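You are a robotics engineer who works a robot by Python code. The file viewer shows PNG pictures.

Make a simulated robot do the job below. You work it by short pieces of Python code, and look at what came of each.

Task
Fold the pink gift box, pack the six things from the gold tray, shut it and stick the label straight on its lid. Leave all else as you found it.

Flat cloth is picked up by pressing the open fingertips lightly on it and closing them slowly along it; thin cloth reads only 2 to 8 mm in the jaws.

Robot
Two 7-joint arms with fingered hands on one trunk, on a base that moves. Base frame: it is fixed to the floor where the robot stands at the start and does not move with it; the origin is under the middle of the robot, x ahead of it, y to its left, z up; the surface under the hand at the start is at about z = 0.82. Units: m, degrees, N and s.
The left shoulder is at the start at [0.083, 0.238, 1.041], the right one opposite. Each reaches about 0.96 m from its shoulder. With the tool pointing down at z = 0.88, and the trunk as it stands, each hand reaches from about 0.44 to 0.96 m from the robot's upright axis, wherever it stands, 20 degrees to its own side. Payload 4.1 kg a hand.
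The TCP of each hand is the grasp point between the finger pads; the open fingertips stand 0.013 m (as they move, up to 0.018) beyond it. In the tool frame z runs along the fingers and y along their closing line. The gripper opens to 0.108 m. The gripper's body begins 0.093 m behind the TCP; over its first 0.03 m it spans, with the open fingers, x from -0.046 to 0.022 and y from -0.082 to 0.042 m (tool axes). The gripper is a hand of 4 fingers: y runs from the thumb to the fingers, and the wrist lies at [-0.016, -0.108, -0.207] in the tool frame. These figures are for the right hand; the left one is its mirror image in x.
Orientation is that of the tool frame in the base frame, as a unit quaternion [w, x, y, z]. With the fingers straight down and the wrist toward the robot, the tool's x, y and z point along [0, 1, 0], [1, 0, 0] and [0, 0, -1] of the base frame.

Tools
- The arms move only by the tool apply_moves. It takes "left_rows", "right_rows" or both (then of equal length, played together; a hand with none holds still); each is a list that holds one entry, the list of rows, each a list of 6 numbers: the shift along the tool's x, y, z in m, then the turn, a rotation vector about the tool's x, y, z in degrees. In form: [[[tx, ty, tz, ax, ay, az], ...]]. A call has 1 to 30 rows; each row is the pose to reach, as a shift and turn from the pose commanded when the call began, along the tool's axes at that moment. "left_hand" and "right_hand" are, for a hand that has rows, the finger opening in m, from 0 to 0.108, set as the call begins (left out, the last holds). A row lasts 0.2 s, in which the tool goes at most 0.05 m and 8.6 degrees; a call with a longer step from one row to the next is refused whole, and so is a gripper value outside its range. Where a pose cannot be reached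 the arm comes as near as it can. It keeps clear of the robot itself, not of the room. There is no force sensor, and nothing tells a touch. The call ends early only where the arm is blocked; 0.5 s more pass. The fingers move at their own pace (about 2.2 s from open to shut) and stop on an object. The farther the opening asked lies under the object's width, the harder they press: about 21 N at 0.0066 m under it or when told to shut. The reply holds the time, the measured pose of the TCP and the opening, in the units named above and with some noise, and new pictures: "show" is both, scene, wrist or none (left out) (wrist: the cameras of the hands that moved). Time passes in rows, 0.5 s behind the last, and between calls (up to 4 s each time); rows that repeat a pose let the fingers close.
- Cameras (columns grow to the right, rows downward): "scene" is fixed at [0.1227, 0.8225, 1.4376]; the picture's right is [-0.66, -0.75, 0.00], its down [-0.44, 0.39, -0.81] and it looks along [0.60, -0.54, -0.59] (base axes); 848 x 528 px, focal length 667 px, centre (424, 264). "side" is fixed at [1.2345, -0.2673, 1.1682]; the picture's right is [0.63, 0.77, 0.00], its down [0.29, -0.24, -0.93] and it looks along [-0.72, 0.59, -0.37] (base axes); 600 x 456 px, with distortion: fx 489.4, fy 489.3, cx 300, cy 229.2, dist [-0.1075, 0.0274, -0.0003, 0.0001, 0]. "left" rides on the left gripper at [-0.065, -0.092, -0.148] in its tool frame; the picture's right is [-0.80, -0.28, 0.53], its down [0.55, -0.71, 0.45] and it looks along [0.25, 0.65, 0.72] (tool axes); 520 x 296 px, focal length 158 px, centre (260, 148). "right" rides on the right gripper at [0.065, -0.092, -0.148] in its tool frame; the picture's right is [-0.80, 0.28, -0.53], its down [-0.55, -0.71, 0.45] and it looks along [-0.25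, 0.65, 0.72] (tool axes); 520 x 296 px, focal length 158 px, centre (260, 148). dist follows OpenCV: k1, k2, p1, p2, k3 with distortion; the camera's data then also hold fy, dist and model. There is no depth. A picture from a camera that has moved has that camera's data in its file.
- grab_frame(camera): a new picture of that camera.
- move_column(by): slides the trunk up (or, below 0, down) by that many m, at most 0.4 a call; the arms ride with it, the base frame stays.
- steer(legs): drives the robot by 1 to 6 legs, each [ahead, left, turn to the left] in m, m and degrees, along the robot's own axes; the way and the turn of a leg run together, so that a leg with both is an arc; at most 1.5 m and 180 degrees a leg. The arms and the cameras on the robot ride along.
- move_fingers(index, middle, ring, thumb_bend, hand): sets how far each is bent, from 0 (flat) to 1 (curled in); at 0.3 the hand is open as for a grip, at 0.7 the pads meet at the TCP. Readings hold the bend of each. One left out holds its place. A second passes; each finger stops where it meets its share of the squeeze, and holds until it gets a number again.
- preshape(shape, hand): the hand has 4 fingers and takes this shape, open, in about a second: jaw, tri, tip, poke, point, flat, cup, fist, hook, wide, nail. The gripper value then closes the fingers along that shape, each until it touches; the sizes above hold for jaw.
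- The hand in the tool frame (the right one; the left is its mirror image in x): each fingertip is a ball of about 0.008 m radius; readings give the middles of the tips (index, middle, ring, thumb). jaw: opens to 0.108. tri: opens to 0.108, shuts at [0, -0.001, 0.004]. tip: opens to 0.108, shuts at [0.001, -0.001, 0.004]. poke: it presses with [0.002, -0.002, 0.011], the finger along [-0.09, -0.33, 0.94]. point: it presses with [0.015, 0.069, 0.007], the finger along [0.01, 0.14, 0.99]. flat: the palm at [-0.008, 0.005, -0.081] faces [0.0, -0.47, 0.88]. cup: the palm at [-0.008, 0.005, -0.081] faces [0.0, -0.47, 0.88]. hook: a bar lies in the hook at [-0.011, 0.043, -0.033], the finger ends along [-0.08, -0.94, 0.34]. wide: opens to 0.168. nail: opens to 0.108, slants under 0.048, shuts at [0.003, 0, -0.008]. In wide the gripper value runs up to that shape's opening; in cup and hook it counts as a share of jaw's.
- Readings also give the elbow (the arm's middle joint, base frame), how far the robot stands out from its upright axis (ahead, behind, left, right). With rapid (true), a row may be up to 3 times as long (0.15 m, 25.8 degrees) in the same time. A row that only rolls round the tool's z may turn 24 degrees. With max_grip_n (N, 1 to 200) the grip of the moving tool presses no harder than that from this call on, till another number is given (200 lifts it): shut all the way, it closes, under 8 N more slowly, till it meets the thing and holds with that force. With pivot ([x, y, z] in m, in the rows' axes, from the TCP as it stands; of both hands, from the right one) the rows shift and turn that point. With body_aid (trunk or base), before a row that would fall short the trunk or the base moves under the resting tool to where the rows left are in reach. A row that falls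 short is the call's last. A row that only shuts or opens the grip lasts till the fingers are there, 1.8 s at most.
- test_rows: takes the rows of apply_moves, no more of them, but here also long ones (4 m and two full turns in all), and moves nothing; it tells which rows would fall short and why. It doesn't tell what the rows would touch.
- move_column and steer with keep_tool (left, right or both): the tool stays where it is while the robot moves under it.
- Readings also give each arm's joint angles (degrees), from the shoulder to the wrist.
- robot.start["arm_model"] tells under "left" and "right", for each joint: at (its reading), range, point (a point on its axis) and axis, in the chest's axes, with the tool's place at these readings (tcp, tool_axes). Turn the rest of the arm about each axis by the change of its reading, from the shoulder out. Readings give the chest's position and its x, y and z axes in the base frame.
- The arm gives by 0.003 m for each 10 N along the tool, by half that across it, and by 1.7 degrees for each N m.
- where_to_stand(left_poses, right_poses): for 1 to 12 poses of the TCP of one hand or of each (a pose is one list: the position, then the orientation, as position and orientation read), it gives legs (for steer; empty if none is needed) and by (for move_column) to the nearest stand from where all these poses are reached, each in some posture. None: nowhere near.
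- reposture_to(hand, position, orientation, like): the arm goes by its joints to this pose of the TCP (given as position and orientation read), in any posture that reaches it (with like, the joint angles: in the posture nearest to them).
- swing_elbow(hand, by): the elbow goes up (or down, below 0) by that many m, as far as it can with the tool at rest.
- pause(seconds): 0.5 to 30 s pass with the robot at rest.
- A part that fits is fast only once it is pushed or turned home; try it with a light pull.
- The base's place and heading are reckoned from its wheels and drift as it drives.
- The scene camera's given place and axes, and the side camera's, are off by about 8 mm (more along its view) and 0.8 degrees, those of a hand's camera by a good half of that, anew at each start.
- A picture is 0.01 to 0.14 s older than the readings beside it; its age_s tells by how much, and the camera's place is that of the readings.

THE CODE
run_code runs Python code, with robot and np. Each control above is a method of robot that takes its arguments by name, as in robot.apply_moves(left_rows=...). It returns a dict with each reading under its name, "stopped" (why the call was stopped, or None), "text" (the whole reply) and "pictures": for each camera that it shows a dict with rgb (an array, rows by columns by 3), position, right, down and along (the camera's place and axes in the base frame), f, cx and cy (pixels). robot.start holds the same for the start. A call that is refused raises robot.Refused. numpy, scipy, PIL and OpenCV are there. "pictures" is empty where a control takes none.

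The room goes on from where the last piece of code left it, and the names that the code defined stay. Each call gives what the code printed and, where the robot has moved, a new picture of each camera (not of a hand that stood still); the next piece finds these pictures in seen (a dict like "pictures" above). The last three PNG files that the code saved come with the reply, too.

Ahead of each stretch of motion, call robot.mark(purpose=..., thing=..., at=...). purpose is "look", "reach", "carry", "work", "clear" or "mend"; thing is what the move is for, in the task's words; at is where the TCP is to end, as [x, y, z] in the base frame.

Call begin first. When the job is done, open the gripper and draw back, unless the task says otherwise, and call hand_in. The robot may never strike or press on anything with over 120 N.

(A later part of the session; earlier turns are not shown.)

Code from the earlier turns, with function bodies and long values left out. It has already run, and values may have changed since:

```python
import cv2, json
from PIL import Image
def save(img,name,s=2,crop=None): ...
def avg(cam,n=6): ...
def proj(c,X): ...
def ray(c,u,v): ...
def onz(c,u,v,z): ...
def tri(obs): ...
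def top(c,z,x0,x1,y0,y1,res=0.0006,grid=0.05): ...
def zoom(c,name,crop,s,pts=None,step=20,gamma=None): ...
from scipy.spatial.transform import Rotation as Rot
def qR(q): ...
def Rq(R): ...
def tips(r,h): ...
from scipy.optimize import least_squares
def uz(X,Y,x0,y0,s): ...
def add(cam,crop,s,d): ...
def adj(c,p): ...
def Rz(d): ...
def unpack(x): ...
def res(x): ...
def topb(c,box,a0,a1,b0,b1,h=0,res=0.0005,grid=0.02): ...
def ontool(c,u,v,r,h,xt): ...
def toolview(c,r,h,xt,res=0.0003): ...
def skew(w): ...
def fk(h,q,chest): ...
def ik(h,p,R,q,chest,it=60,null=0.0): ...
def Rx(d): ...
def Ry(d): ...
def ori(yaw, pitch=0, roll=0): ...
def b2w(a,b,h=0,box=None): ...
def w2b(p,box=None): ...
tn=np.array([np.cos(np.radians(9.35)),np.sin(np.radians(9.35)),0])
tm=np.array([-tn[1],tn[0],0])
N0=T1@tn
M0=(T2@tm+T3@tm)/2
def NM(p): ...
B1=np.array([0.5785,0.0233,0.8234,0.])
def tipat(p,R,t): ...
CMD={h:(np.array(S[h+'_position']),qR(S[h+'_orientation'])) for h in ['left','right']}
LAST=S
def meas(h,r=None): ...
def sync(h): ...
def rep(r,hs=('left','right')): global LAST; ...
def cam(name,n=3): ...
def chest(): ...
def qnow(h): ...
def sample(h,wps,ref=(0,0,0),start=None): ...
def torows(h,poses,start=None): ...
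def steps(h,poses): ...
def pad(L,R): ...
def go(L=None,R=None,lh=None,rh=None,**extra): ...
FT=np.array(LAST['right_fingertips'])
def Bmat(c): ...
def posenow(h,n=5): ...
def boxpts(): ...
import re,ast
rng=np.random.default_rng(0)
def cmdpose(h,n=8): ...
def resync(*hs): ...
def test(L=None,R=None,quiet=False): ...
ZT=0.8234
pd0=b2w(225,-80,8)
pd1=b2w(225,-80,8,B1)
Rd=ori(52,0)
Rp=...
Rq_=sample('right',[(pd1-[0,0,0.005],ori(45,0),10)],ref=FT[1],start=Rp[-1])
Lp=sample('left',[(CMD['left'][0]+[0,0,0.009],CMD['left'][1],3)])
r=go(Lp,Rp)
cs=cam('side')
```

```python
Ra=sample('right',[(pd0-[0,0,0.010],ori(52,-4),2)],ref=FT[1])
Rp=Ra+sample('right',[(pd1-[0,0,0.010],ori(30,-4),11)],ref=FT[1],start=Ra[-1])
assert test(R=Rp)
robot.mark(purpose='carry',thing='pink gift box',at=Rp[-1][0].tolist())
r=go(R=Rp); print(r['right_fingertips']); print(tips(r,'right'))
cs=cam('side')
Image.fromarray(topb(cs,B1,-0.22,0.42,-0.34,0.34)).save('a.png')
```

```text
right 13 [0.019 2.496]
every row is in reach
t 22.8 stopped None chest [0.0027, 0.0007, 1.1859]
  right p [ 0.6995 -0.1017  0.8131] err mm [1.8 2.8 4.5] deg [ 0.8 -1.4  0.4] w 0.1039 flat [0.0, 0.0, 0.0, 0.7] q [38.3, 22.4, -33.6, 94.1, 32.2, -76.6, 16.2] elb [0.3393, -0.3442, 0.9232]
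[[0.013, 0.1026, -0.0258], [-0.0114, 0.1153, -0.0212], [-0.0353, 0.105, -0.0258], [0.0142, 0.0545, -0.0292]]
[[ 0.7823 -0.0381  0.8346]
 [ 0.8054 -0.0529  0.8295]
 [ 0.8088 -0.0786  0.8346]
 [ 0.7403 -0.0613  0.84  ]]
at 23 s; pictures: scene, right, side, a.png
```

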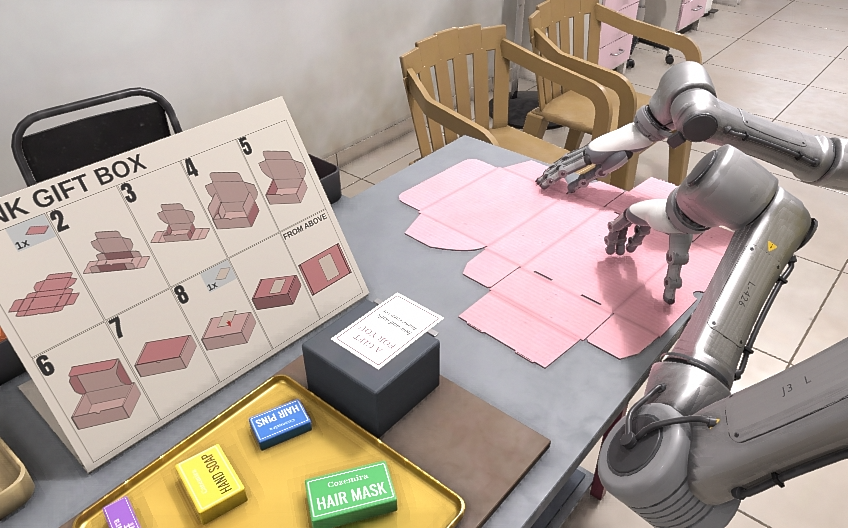

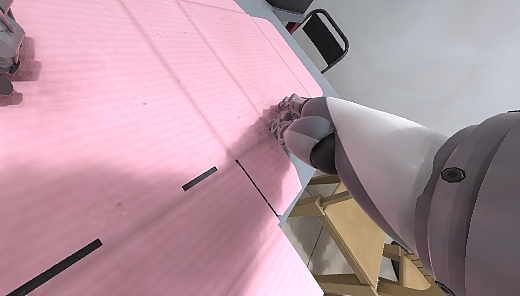

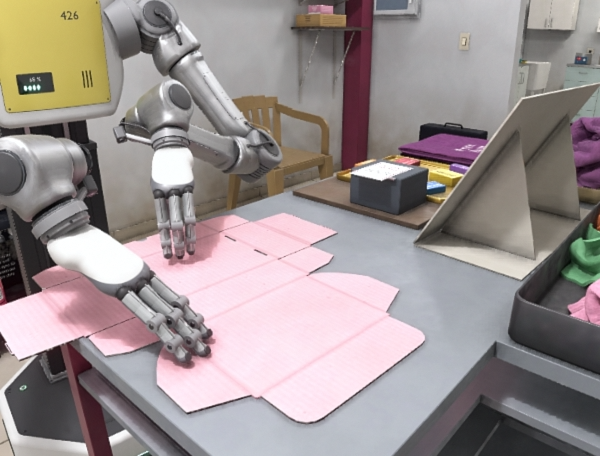

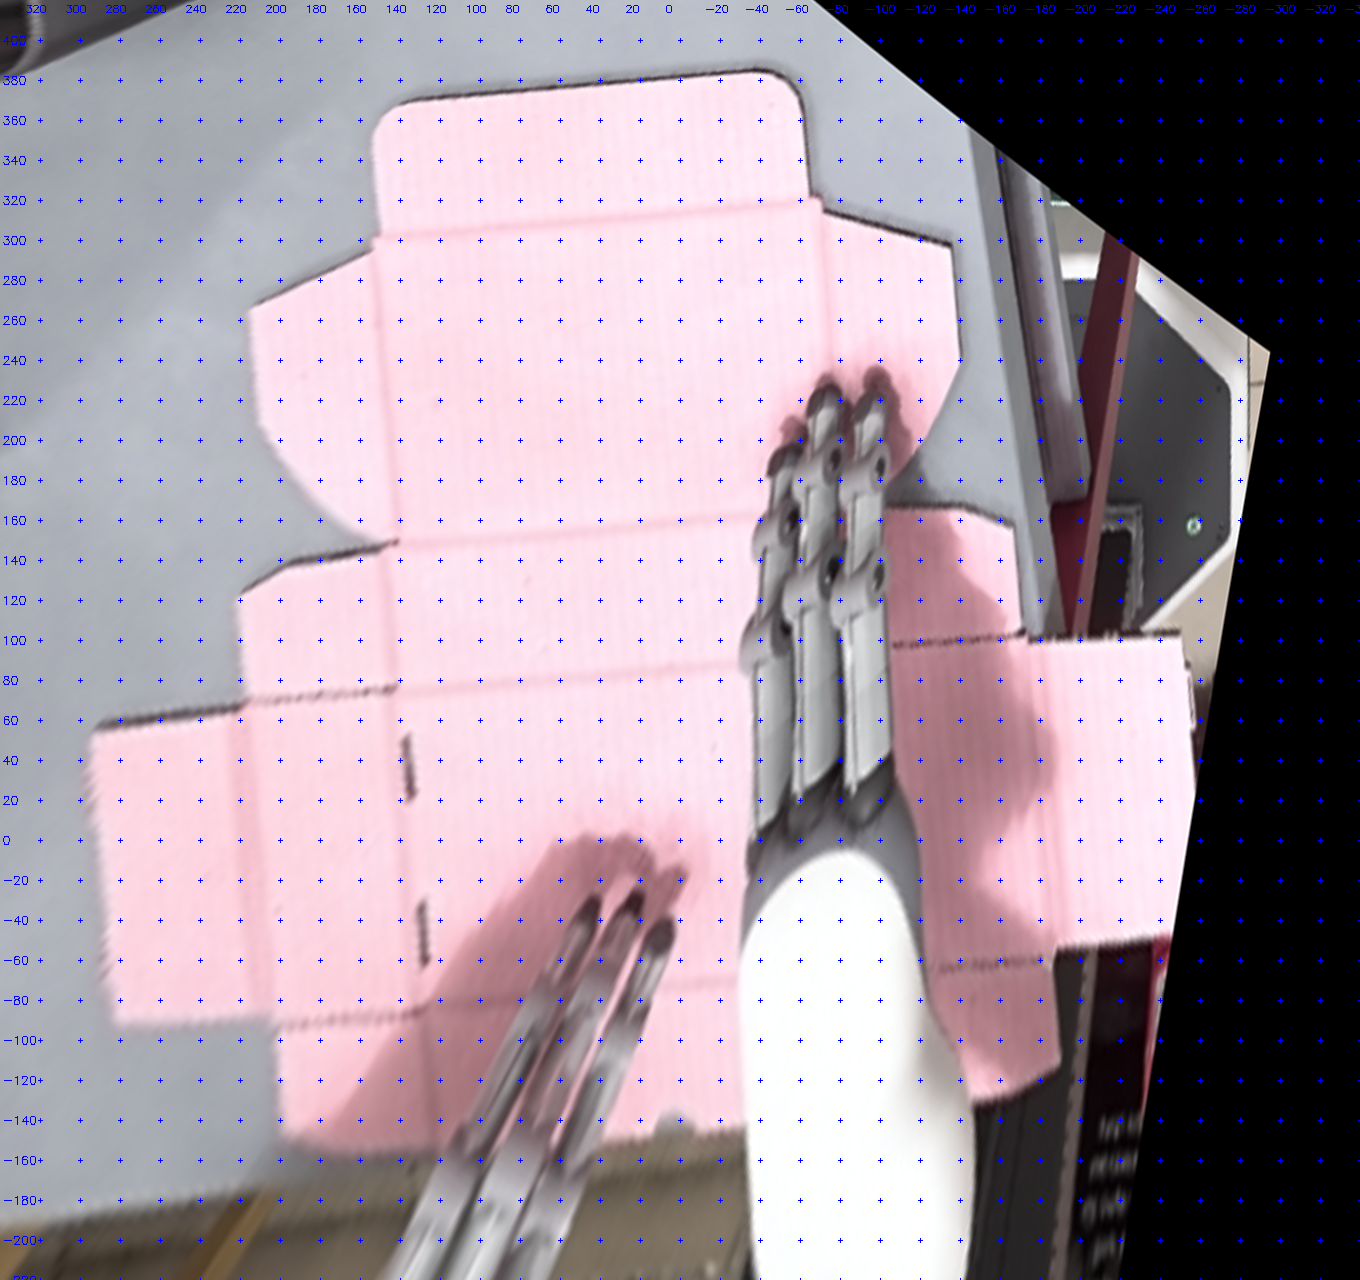

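```python
Rp=sample('right',[(pd1+[-0.004,-0.043,-0.009],ori(28,-4),5)],ref=FT[1])
assert test(R=Rp)
robot.mark(purpose='carry',thing='pink gift box',at=Rp[-1][0].tolist())
r=go(R=Rp); print(r['right_fingertips']); print(tips(r,'right'))
cs=cam('side')
Image.fromarray(topb(cs,B1,-0.22,0.42,-0.34,0.34)).save('a.png')
```

```text
right 5 [0.01  0.496]
every row is in reach
t 24.2 stopped None chest [0.0029, 0.0003, 1.1858]
  right p [ 0.6934 -0.142   0.8134] err mm [1.3 1.8 3.8] deg [ 0.7 -1.5  0.4] w 0.1039 flat [0.0, 0.0, 0.0, 0.7] q [35.8, 25.6, -31.3, 96.9, 33.2, -77.1, 15.8] elb [0.3283, -0.3621, 0.9227]
[[0.013, 0.1026, -0.0258], [-0.0127, 0.1147, -0.0214], [-0.0353, 0.105, -0.0258], [0.0142, 0.0545, -0.0292]]
[[ 0.7783 -0.0813  0.8349]
 [ 0.801  -0.0982  0.8301]
 [ 0.8034 -0.1226  0.8349]
 [ 0.7356 -0.103   0.8403]]
at 24 s; pictures: scene, right, side, a.png
```

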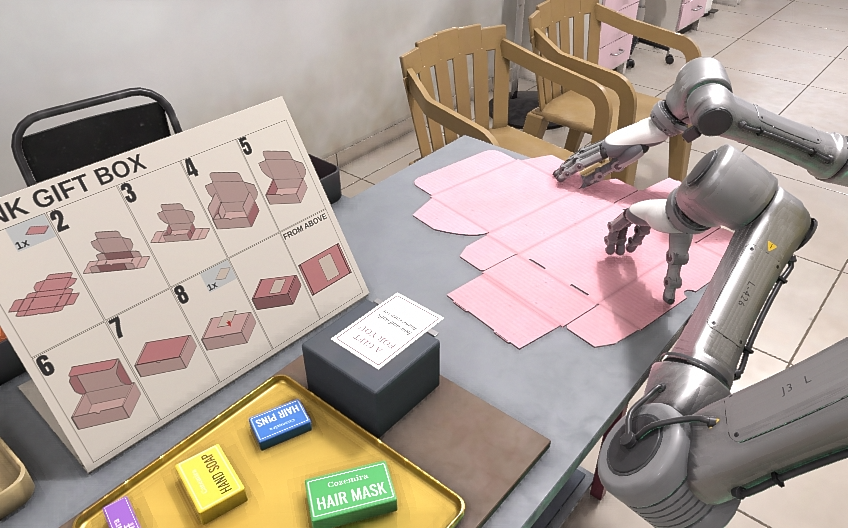

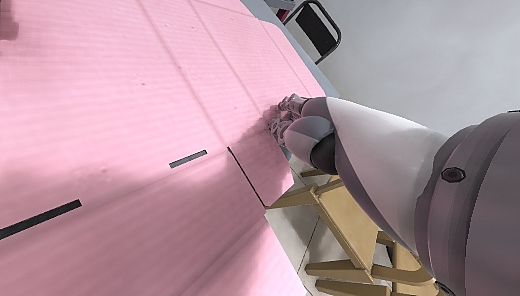

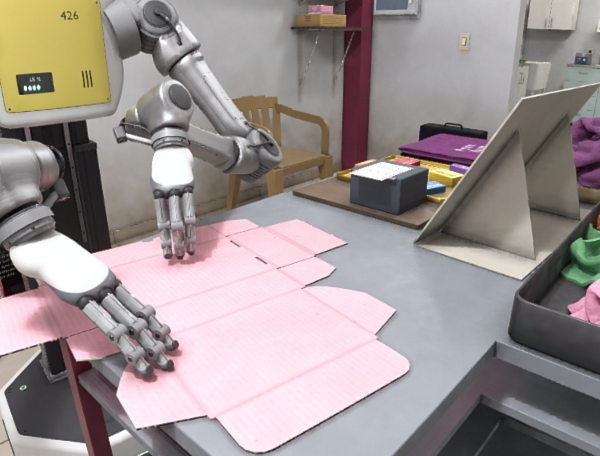

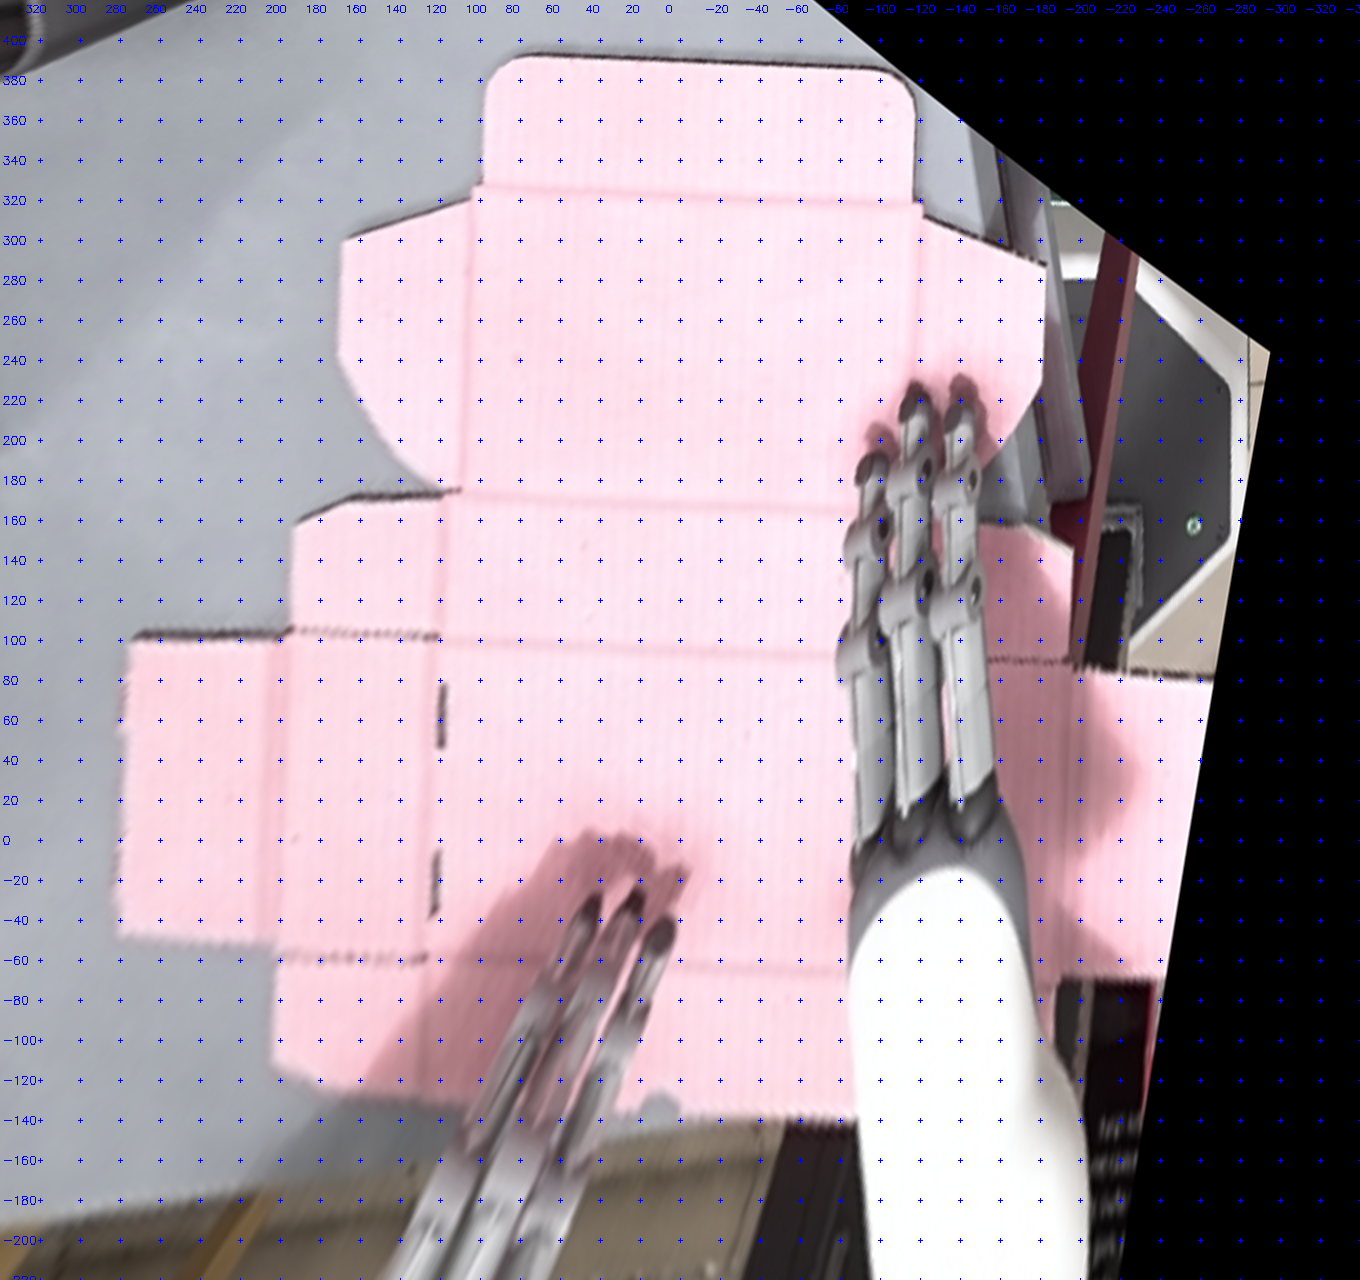

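```python
def rot_about(pt,axis,deg):
    R=Rot.from_rotvec(np.radians(deg)*np.array(axis,float)).as_matrix(); T_=np.eye(4); T_[:3,:3]=R; T_[:3,3]=np.array(pt)-R@np.array(pt); return T_
ST=dict(x=0.5785+0.016,y=0.0233+0.002,psi=-2.3,F=0,B=0,lid=0,tuck=0,dL=0,dR=0,eFL=0,eFR=0,eBL=0,eBR=0,h1L=0,h2L=0,h3L=0,h1R=0,h2R=0,h3R=0)
HM=-1.5
def panels(st):
    I=np.eye(4); out={}
    TF=rot_about([-79,0,HM],[0,1,0],st['F']); TB=rot_about([79,0,HM],[0,-1,0],st['B'])
    TL=TB@rot_about([152,0,HM],[0,-1,0],st['lid']); TT=TL@rot_about([306,0,HM],[0,-1,0],st['tuck'])
    out['base']=(I,[(-79,123),(79,123),(79,-123),(-79,-123)])
    out['F']=(TF,[(-79,120),(-152.6,120),(-152.6,10.5),(-145,7),(-142,0),(-145,-7),(-152.6,-10.5),(-152.6,-120),(-79,-120)])
    out['B']=(TB,[(79,120),(152,120),(152,-120),(79,-120)])
    out['lid']=(TL,[(152,111),(306,112),(306,-112),(152,-111)])
    out['tuck']=(TT,[(306,108),(353,108),(367,102),(373,88),(373,-88),(367,-102),(353,-108),(306,-108)])
    for s_,n in ((1,'L'),(-1,'R')):
        m=lambda l:[(a,b*s_) for a,b in l]; ax=[s_,0,0]
        out['d'+n]=(TL@rot_about([0,111*s_,HM],ax,st['d'+n]),m([(154,111),(156,122),(163,133),(177,147),(197,162),(220,176),(276.7,175.6),(299,113)]))
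        out['eF'+n]=(TF@rot_about([0,120*s_,HM],ax,st['eF'+n]),m([(-82,120),(-82,191),(-86,195),(-134,195),(-146.5,170),(-150,120)]))
        out['eB'+n]=(TB@rot_about([0,120*s_,HM],ax,st['eB'+n]),m([(82,120),(82,191),(86,195),(134,195),(146.5,170),(150,120)]))
        A=rot_about([0,123*s_,HM],ax,st['h1'+n]); B_=A@rot_about([0,196*s_,HM],ax,st['h2'+n]); C_=B_@rot_about([0,203*s_,HM],ax,st['h3'+n])
        out['o'+n]=(A,m([(-80,123),(-80,196),(80,196),(80,123)])); out['s'+n]=(B_,m([(-76,196),(-76,203),(76,203),(76,196)]))
        out['i'+n]=(C_,m([(-76,203),(-73,274),(73,274),(76,203)]))
    return out
def boxof(st): return np.array([st['x'],st['y'],ZT,st['psi']])
def ppt(st,name,a,b,h=0,P_=None):
    T_=(P_ or panels(st))[name][0]; return b2w(*(T_@[a,b,h,1])[:3],box=boxof(st))
def overlay(c,st,name,crop=None,s=3,extra=None,only=None):
    H_,W_=c['rgb'].shape[:2]; crop=crop or (0,0,W_,H_)
    im=zoom(c,None,crop,s,extra); P_=panels(st)
    for n,(T_,poly) in P_.items():
        if only and n not in only: continue
        W=np.array([ppt(st,n,a,b,0,P_) for a,b in poly+poly[:1]])
        W=np.concatenate([np.linspace(W[i],W[i+1],8) for i in range(len(W)-1)])
        ok=((W-c['position'])@c['along'])>0.02
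        uv=(proj(c,W)-crop[:2]+0.5)*s-0.5
        for i in range(len(uv)-1):
            if ok[i] and ok[i+1] and np.abs(uv[i:i+2]).max()<5000: cv2.line(im,tuple(int(round(v)) for v in uv[i]),tuple(int(round(v)) for v in uv[i+1]),(0,110,0),1,cv2.LINE_AA)
    if name: Image.fromarray(im).save(name)
    return im
def fit(st,keys,obs,prior=20):
    """obs: (cam, panel, a, b, (u,v))"""
    sc=np.array([0.001 if k in 'xy' else 1 for k in keys])
    def f(d):
        s2=dict(st); s2.update({k:st[k]+v for k,v in zip(keys,d*sc)}); P_=panels(s2)
        return np.r_[np.concatenate([proj(c,ppt(s2,n,a,b,0,P_))-uv for c,n,a,b,uv in obs]),d/prior/5]
    s_=least_squares(f,np.zeros(len(keys))); s2=dict(st); s2.update({k:float(st[k]+v) for k,v in zip(keys,s_.x*sc)})
    print({k:round(s2[k],4) for k in keys},'res',np.round(s_.fun[:2*len(obs)],1)); return s2
def fromtop(c,X,Y,box=B1,a1=0.42,b1=0.34,res=0.0005): return proj(c,b2w((a1-Y*res)*1000,(b1-X*res)*1000,0,box))
obs=[(cs,'lid',307.4,112.4,fromtop(cs,472,186)),(cs,'lid',307.4,-112.4,fromtop(cs,923,205)),(cs,'dL',276.7,175.6,fromtop(cs,342,240)),(cs,'dR',276.7,-175.6,fromtop(cs,1046,266)),(cs,'base',81,121,fromtop(cs,440,637)),(cs,'base',-81,121,fromtop(cs,427,958)),(cs,'eBR',134,-195,fromtop(cs,1074,548))]
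ST=fit(ST,['x','y','psi'],obs)
cl=cam('left'); cc=cam('scene')
overlay(cs,ST,'a.png',(0,180,450,456),4); overlay(cl,ST,'b.png',(100,0,420,296),4)
```

```text
{'x': 0.5949, 'y': 0.0261, 'psi': -2.1549} res [ 0.2  0.4  1.4  0.9 -0.9  0.1 -0.4 -0.4  0.5 -0.  -0.2 -0.2 -0.9 -1.3]
at 24 s; pictures: a.png, b.png
```

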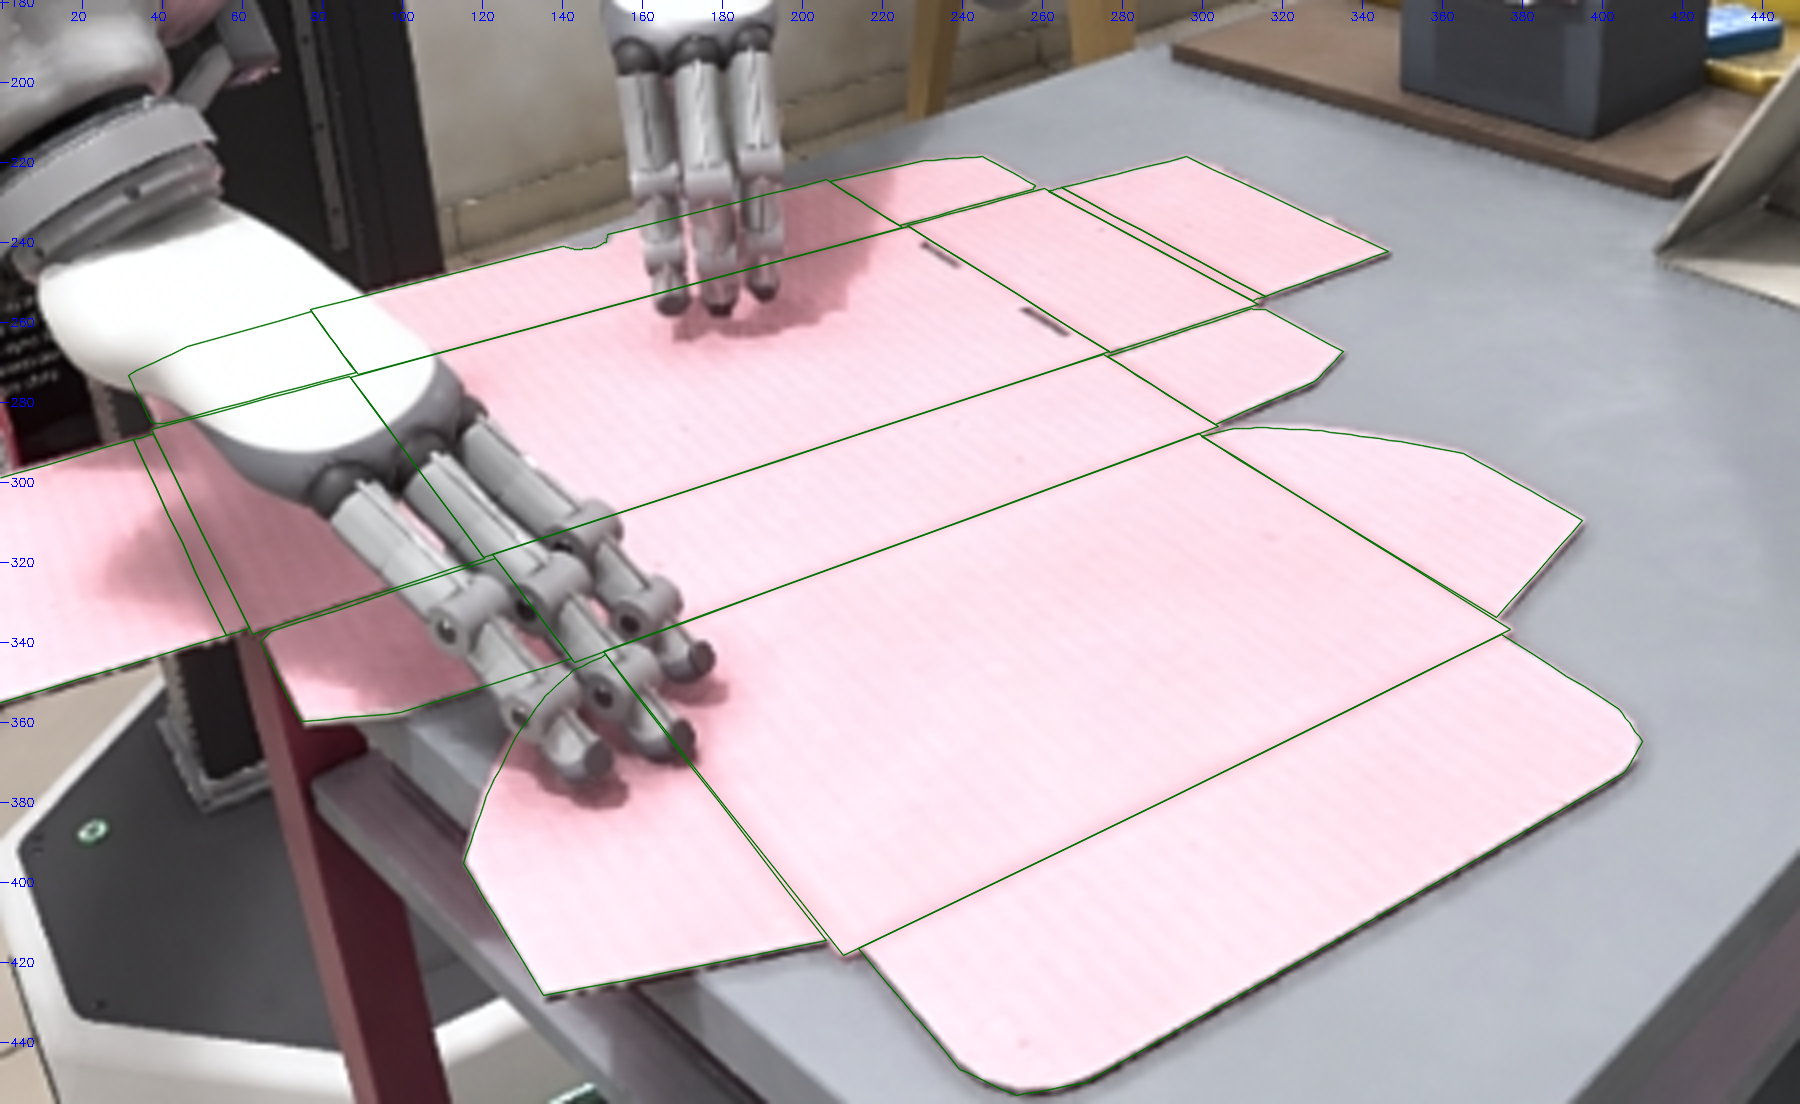

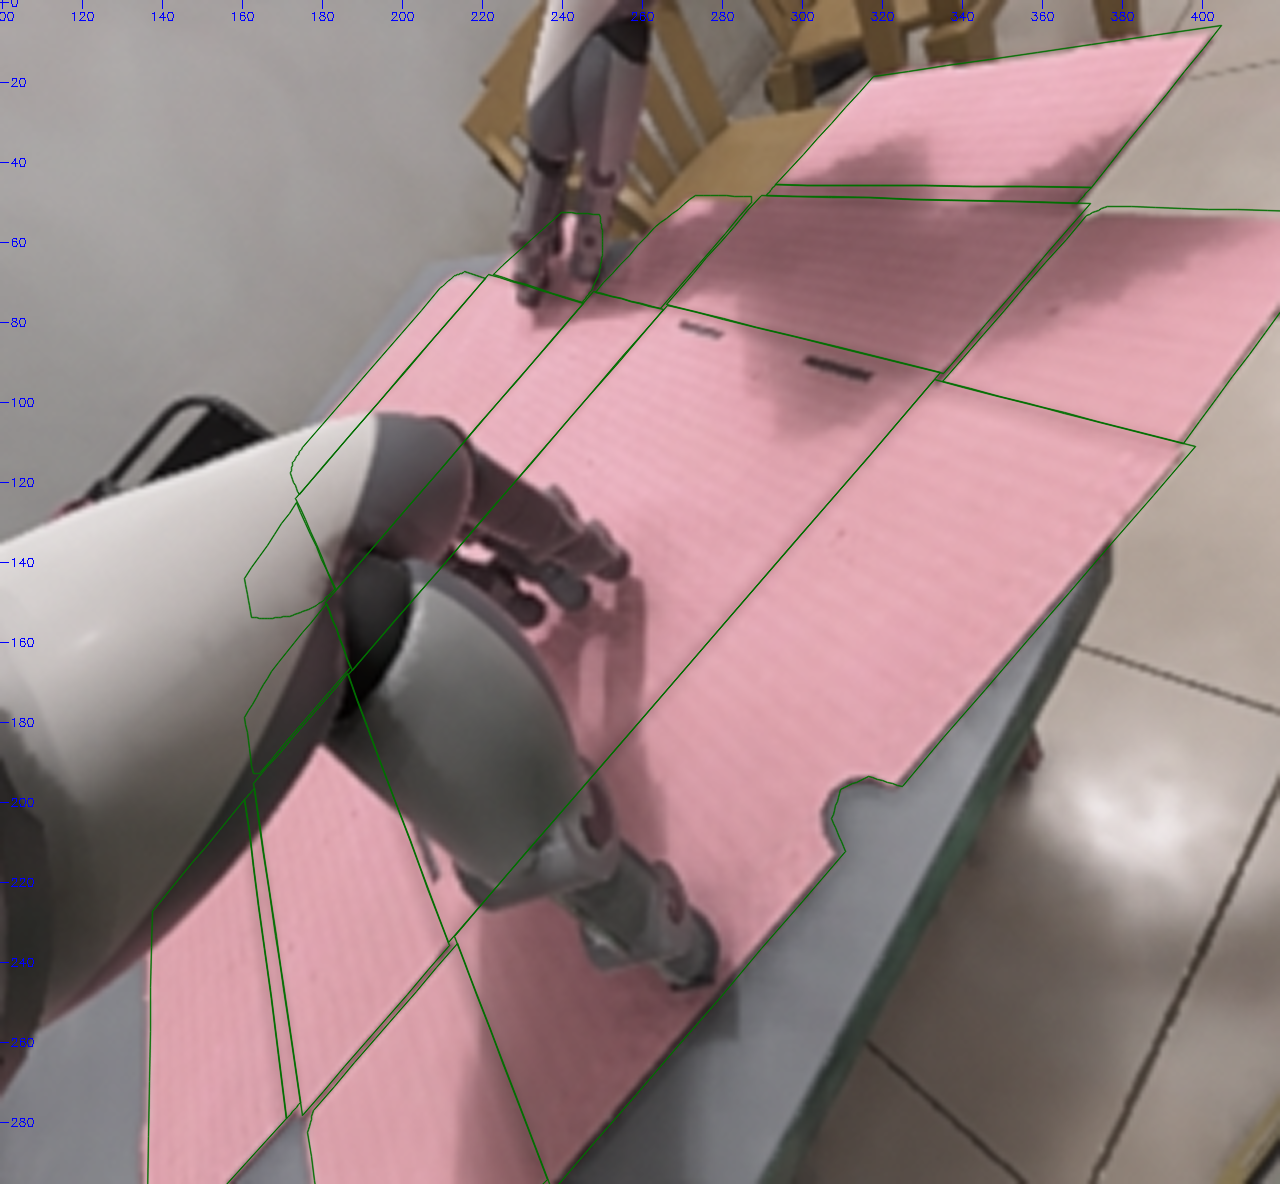

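```python
from matplotlib.path import Path as MPath
def handpts(h,ftp):
    sg=np.array([1 if h=='right' else -1,1,1.]); ftp=np.array(ftp)*1000*sg; out=[]
    def cap(n,a,b,r0,r1,k=7):
        for t in np.linspace(0,1,k): out.append((n,np.array(a)*(1-t)+np.array(b)*t,r0*(1-t)+r1*t))
    for n,m,t,Ln in zip(['index','middle','ring'],[(14,33,-85),(-9,35,-90),(-33,33,-88)],ftp[:3],[93,106,96]):
        m=np.array(m,float); d=t-m; l=np.linalg.norm(d); nrm=np.cross(d/l,[1,0,0]); bul=np.sqrt(max(0,(Ln/2)**2-(l/2)**2))*0.9
        k=(m+t)/2+nrm*bul; cap(n,m,k,11,9.5); cap(n,k,t,9.5,8); cap('palm',m,(m[0]*0.6-8,-55,-138),15,20)
    tb=np.array([0,-30,-105.]); d=ftp[3]-tb; l=np.linalg.norm(d); nrm=-np.cross(d/l,[1,0,0]); k=tb+d*0.47+nrm*np.sqrt(max(0,56**2-(l/2)**2))*0.8
    cap('thumb',tb,k,16,12); cap('thumb',k,ftp[3],11,8)
    cap('wrist',(-16,-78,-168),(-16,-115,-216),40,48,4); cap('cam',(20,-85,-160),(70,-95,-152),12,20,4)
    return [o[0] for o in out],np.array([o[1] for o in out])*sg/1000,np.array([o[2] for o in out])
def polydist(Q,poly):
    poly=np.array(poly,float); ins=MPath(poly).contains_points(Q[:,:2]); d=np.full(len(Q),1e9)
    for a,b in zip(poly,np.roll(poly,-1,0)):
        t=np.clip((Q[:,:2]-a)@(b-a)/((b-a)@(b-a)),0,1); d=np.minimum(d,np.linalg.norm(Q[:,:2]-a-t[:,None]*(b-a),axis=1))
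    return np.where(ins,0,d)
TABLE=[(0,131),(131,0),(594,0),(594,1500),(0,1500)]; ZTAB=0.8205
def clear(h,pose,st,ftp=None,thr=12):
    nm,Pt,rad=handpts(h,ftp if ftp is not None else LAST[h+'_fingertips']); W=pose[0]+Pt@pose[1].T; nm=np.array(nm); res_={}
    Q=np.stack([(W@tn-N0)*1000,(W@tm-M0)*1000],1); dz=np.maximum(np.maximum(W[:,2]-ZTAB,0.79-W[:,2]),0)*1000
    res_['table']=np.hypot(polydist(Q,TABLE),dz)-rad
    Wb=w2b(W,boxof(st))
    for n,(T_,poly) in panels(st).items():
        Q=(Wb-T_[:3,3])@T_[:3,:3]; res_[n]=np.hypot(polydist(Q,poly),Q[:,2]-HM)-1.5-rad
    o=[]
    for n,d in res_.items():
        for part in sorted(set(nm[d<thr])): o.append('%s/%s %d'%(part,n,round(d[nm==part].min())))
    return ', '.join(o)
def bw(a,b,h=0): return b2w(a,b,h,boxof(ST))
def bo(yaw,pitch=0,roll=0): return ori(ST['psi']+yaw,pitch,roll)
def wb(p): return w2b(p,boxof(ST))
print(wb(tips(LAST,'right')),wb(tips(LAST,'left')))
pl=bw(-77,5,0); pl[2]=0.8305
Lp=sample('left',[(pl+[0,0,0.008],bo(-22,1),3),(pl,bo(-22,1),2)])
Ra=sample('right',[(bw(205,-125,22),bo(35,2),2),(bw(238,-190,16),bo(50,18),4),(bw(246,-192,-13),bo(55,30),3),(bw(246,-168,-13),bo(55,30),2)],ref=FT[0])
Rb=sample('right',[(bw(246,-165,0),bo(55,30),2),(bw(245,-155,8),bo(55,30),1),(bw(244,-136,11),bo(56,30),2),(bw(238,-130,38),bo(58,32),3)],ref=FT[0],start=Ra[-1])
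for ps in Ra+Rb: print(np.round(wb(ps[0]+ps[1]@FT[0])),clear('right',ps,ST))
test(Lp,Ra+Rb)
```

```text
Traceback (most recent call last):
  File "code23", line 2, in <module>
    from matplotlib.path import Path as MPath
ModuleNotFoundError: No module named 'matplotlib'
at 24 s; pictures: none, as the robot has not moved
```

```python
def handpts(h,ftp):
    sg=np.array([1 if h=='right' else -1,1,1.]); ftp=np.array(ftp)*1000*sg; out=[]
    def cap(n,a,b,r0,r1,k=7):
        for t in np.linspace(0,1,k): out.append((n,np.array(a)*(1-t)+np.array(b)*t,r0*(1-t)+r1*t))
    for n,m,t,Ln in zip(['index','middle','ring'],[(14,33,-85),(-9,35,-90),(-33,33,-88)],ftp[:3],[93,106,96]):
        m=np.array(m,float); d=t-m; l=np.linalg.norm(d); nrm=np.cross(d/l,[1,0,0]); bul=np.sqrt(max(0,(Ln/2)**2-(l/2)**2))*0.9
        k=(m+t)/2+nrm*bul; cap(n,m,k,11,9.5); cap(n,k,t,9.5,8); cap('palm',m,(m[0]*0.6-8,-55,-138),15,20)
    tb=np.array([0,-30,-105.]); d=ftp[3]-tb; l=np.linalg.norm(d); nrm=-np.cross(d/l,[1,0,0]); k=tb+d*0.47+nrm*np.sqrt(max(0,56**2-(l/2)**2))*0.8
    cap('thumb',tb,k,16,12); cap('thumb',k,ftp[3],11,8)
    cap('wrist',(-16,-78,-168),(-16,-115,-216),40,48,4); cap('cam',(20,-85,-160),(70,-95,-152),12,20,4)
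    return [o[0] for o in out],np.array([o[1] for o in out])*sg/1000,np.array([o[2] for o in out])
def polydist(Q,poly):
    poly=np.array(poly,float); ins=np.zeros(len(Q),bool); d=np.full(len(Q),1e9)
    for a,b in zip(poly,np.roll(poly,-1,0)):
        t=np.clip((Q[:,:2]-a)@(b-a)/((b-a)@(b-a)),0,1); d=np.minimum(d,np.linalg.norm(Q[:,:2]-a-t[:,None]*(b-a),axis=1))
        if a[1]!=b[1]: ins^=((a[1]>Q[:,1])!=(b[1]>Q[:,1]))&(Q[:,0]<a[0]+(Q[:,1]-a[1])*(b[0]-a[0])/(b[1]-a[1]))
    return np.where(ins,0,d)
TABLE=[(0,131),(131,0),(594,0),(594,1500),(0,1500)]; ZTAB=0.8205
def clear(h,pose,st,ftp=None,thr=12):
    nm,Pt,rad=handpts(h,ftp if ftp is not None else LAST[h+'_fingertips']); W=pose[0]+Pt@pose[1].T; nm=np.array(nm); res_={}
    Q=np.stack([(W@tn-N0)*1000,(W@tm-M0)*1000],1); dz=np.maximum(np.maximum(W[:,2]-ZTAB,0.79-W[:,2]),0)*1000
    res_['table']=np.hypot(polydist(Q,TABLE),dz)-rad
    Wb=w2b(W,boxof(st))
    for n,(T_,poly) in panels(st).items():
        Q=(Wb-T_[:3,3])@T_[:3,:3]; res_[n]=np.hypot(polydist(Q,poly),Q[:,2]-HM)-1.5-rad
    o=[]
    for n,d in res_.items():
        for part in sorted(set(nm[d<thr])): o.append('%s/%s %d'%(part,n,round(d[nm==part].min())))
    return ', '.join(o)
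def bw(a,b,h=0): return b2w(a,b,h,boxof(ST))
def bo(yaw,pitch=0,roll=0): return ori(ST['psi']+yaw,pitch,roll)
def wb(p): return w2b(p,boxof(ST))
print(wb(tips(LAST,'right')),wb(tips(LAST,'left')))
pl=bw(-77,5,0); pl[2]=0.8305
Lp=sample('left',[(pl+[0,0,0.008],bo(-22,1),3),(pl,bo(-22,1),2)])
Ra=sample('right',[(bw(205,-125,22),bo(35,2),2),(bw(238,-190,16),bo(50,18),4),(bw(246,-192,-13),bo(55,30),3),(bw(246,-168,-13),bo(55,30),2)],ref=FT[0])
Rb=sample('right',[(bw(246,-165,0),bo(55,30),2),(bw(245,-155,8),bo(55,30),1),(bw(244,-136,11),bo(56,30),2),(bw(238,-130,38),bo(58,32),3)],ref=FT[0],start=Ra[-1])
for ps in Ra+Rb: print(np.round(wb(ps[0]+ps[1]@FT[0])),clear('right',ps,ST,thr=8))
test(Lp,Ra+Rb)
```

```text
[[ 187.3274 -100.3863   11.5403]
 [ 210.6528 -116.4657    6.6784]
 [ 213.9521 -140.7568   11.502 ]
 [ 145.4518 -123.7135   16.915 ]] [[ -37.2238   -7.0536   15.9857]
 [ -30.2613   10.2016   15.0352]
 [ -23.2531   26.7824   20.5895]
 [-145.2377   50.3013   15.5004]]
[ 196. -113.   16.] middle/table 7, middle/dR 4
[ 205. -125.   22.] 
[ 214. -142.   22.] 
[ 224. -163.   20.] 
[ 232. -182.   18.] 
[ 238. -190.   16.] 
[ 242. -191.    7.] 
[ 244. -192.   -6.] index/dR 7
[ 246. -192.  -13.] 
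[ 246. -184.  -13.] index/dR 5, middle/dR 6
[ 246. -168.  -13.] index/dR -3, middle/dR -2
[ 246. -167.   -7.] index/dR -7, middle/dR -7
[ 246. -165.    0.] index/dR -8, middle/dR -6
[ 245. -155.    8.] index/table 5, index/dR 0, middle/dR 2, ring/dR 6
[ 244. -144.   10.] index/table 4, middle/table 8, index/dR 2, middle/dR 4, ring/dR 4, thumb/dR 1
[ 244. -136.   11.] index/table 6, index/dR 3, middle/dR 5, ring/dR 5, thumb/dR -1
[ 243. -133.   16.] thumb/table 6, thumb/dR -5
[ 241. -131.   26.] thumb/table 6, thumb/dR -5
[ 238. -130.   38.] thumb/dR 7
left 19 [0.011 0.342]
right 19 [0.03  5.475]
every row is in reach
at 24 s; pictures: scene, side
```

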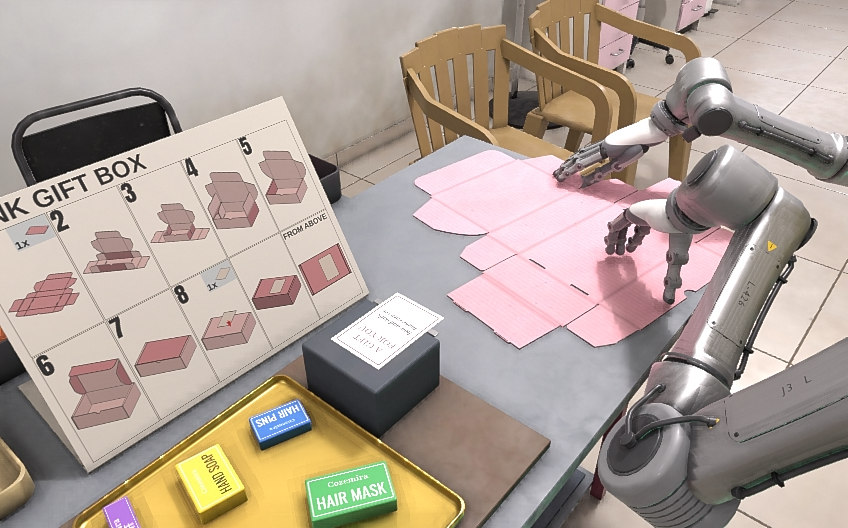

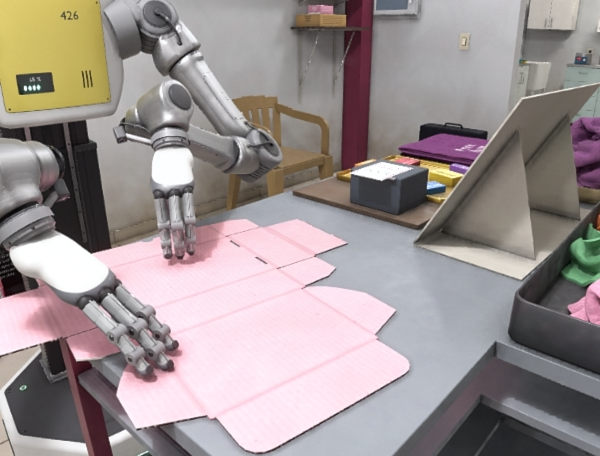

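```python
Ra=sample('right',[(bw(205,-125,22),bo(35,2),2),(bw(238,-191,16),bo(50,18),4),(bw(246,-193,-16),bo(55,30),3),(bw(246,-168,-16),bo(55,30),2)],ref=FT[0])
Rb=sample('right',[(bw(246,-165,0),bo(55,30),2),(bw(245,-155,9),bo(55,30),1),(bw(244,-136,12),bo(56,30),2),(bw(238,-130,38),bo(58,32),3)],ref=FT[0],start=Ra[-1])
assert test(Lp,Ra+Rb,quiet=True)
robot.mark(purpose='reach',thing='pink gift box',at=Ra[-1][0].tolist())
r=go(Lp,Ra)
robot.mark(purpose='work',thing='pink gift box',at=Rb[-1][0].tolist())
r=go(R=Rb); print(wb(tips(r,'right')))
cs=cam('side'); cc=cam('scene')
overlay(cs,ST,'a.png',(0,180,450,456),4); overlay(cc,ST,'b.png',(380,100,780,380),4)
```

```text
t 27.0 stopped None chest [0.004, -0.0004, 1.1856]
  left p [0.518  0.032  0.8336] err mm [-0.1 -2.   3.1] deg [ 0.  -0.4 -0.1] w 0.1022 jaw [0.3, 0.3, 0.3, 0.36] q [29.4, 26.1, -53.0, 127.2, 13.1, -90.5, 47.5] elb [0.2867, 0.3671, 0.8923]
  right p [ 0.8009 -0.218   0.7339] err mm [2.  1.4 0.1] deg [0.2 0.1 0. ] w 0.1039 flat [0.01, 0.0, 0.0, 0.7] q [41.8, 25.4, -12.8, 49.3, 93.7, -51.9, -73.1] elb [0.3598, -0.3601, 0.9548]
t 29.2 stopped None chest [0.0043, -0.0003, 1.1857]
  right p [ 0.798  -0.1819  0.7833] err mm [ 0.6 -1.1 -1.9] deg [ 0.2  0.1 -0.2] w 0.1039 flat [0.02, 0.0, 0.0, 0.7] q [40.5, 26.2, -14.6, 60.7, 91.0, -52.0, -63.8] elb [0.3523, -0.3638, 0.9488]
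[[ 239.1446 -131.029    34.4467]
 [ 265.9292 -134.6737   38.1887]
 [ 280.9396 -155.5071   37.4753]
 [ 215.2359 -166.8373   13.6696]]
at 29 s; pictures: scene, right, left, side, a.png, b.png
```

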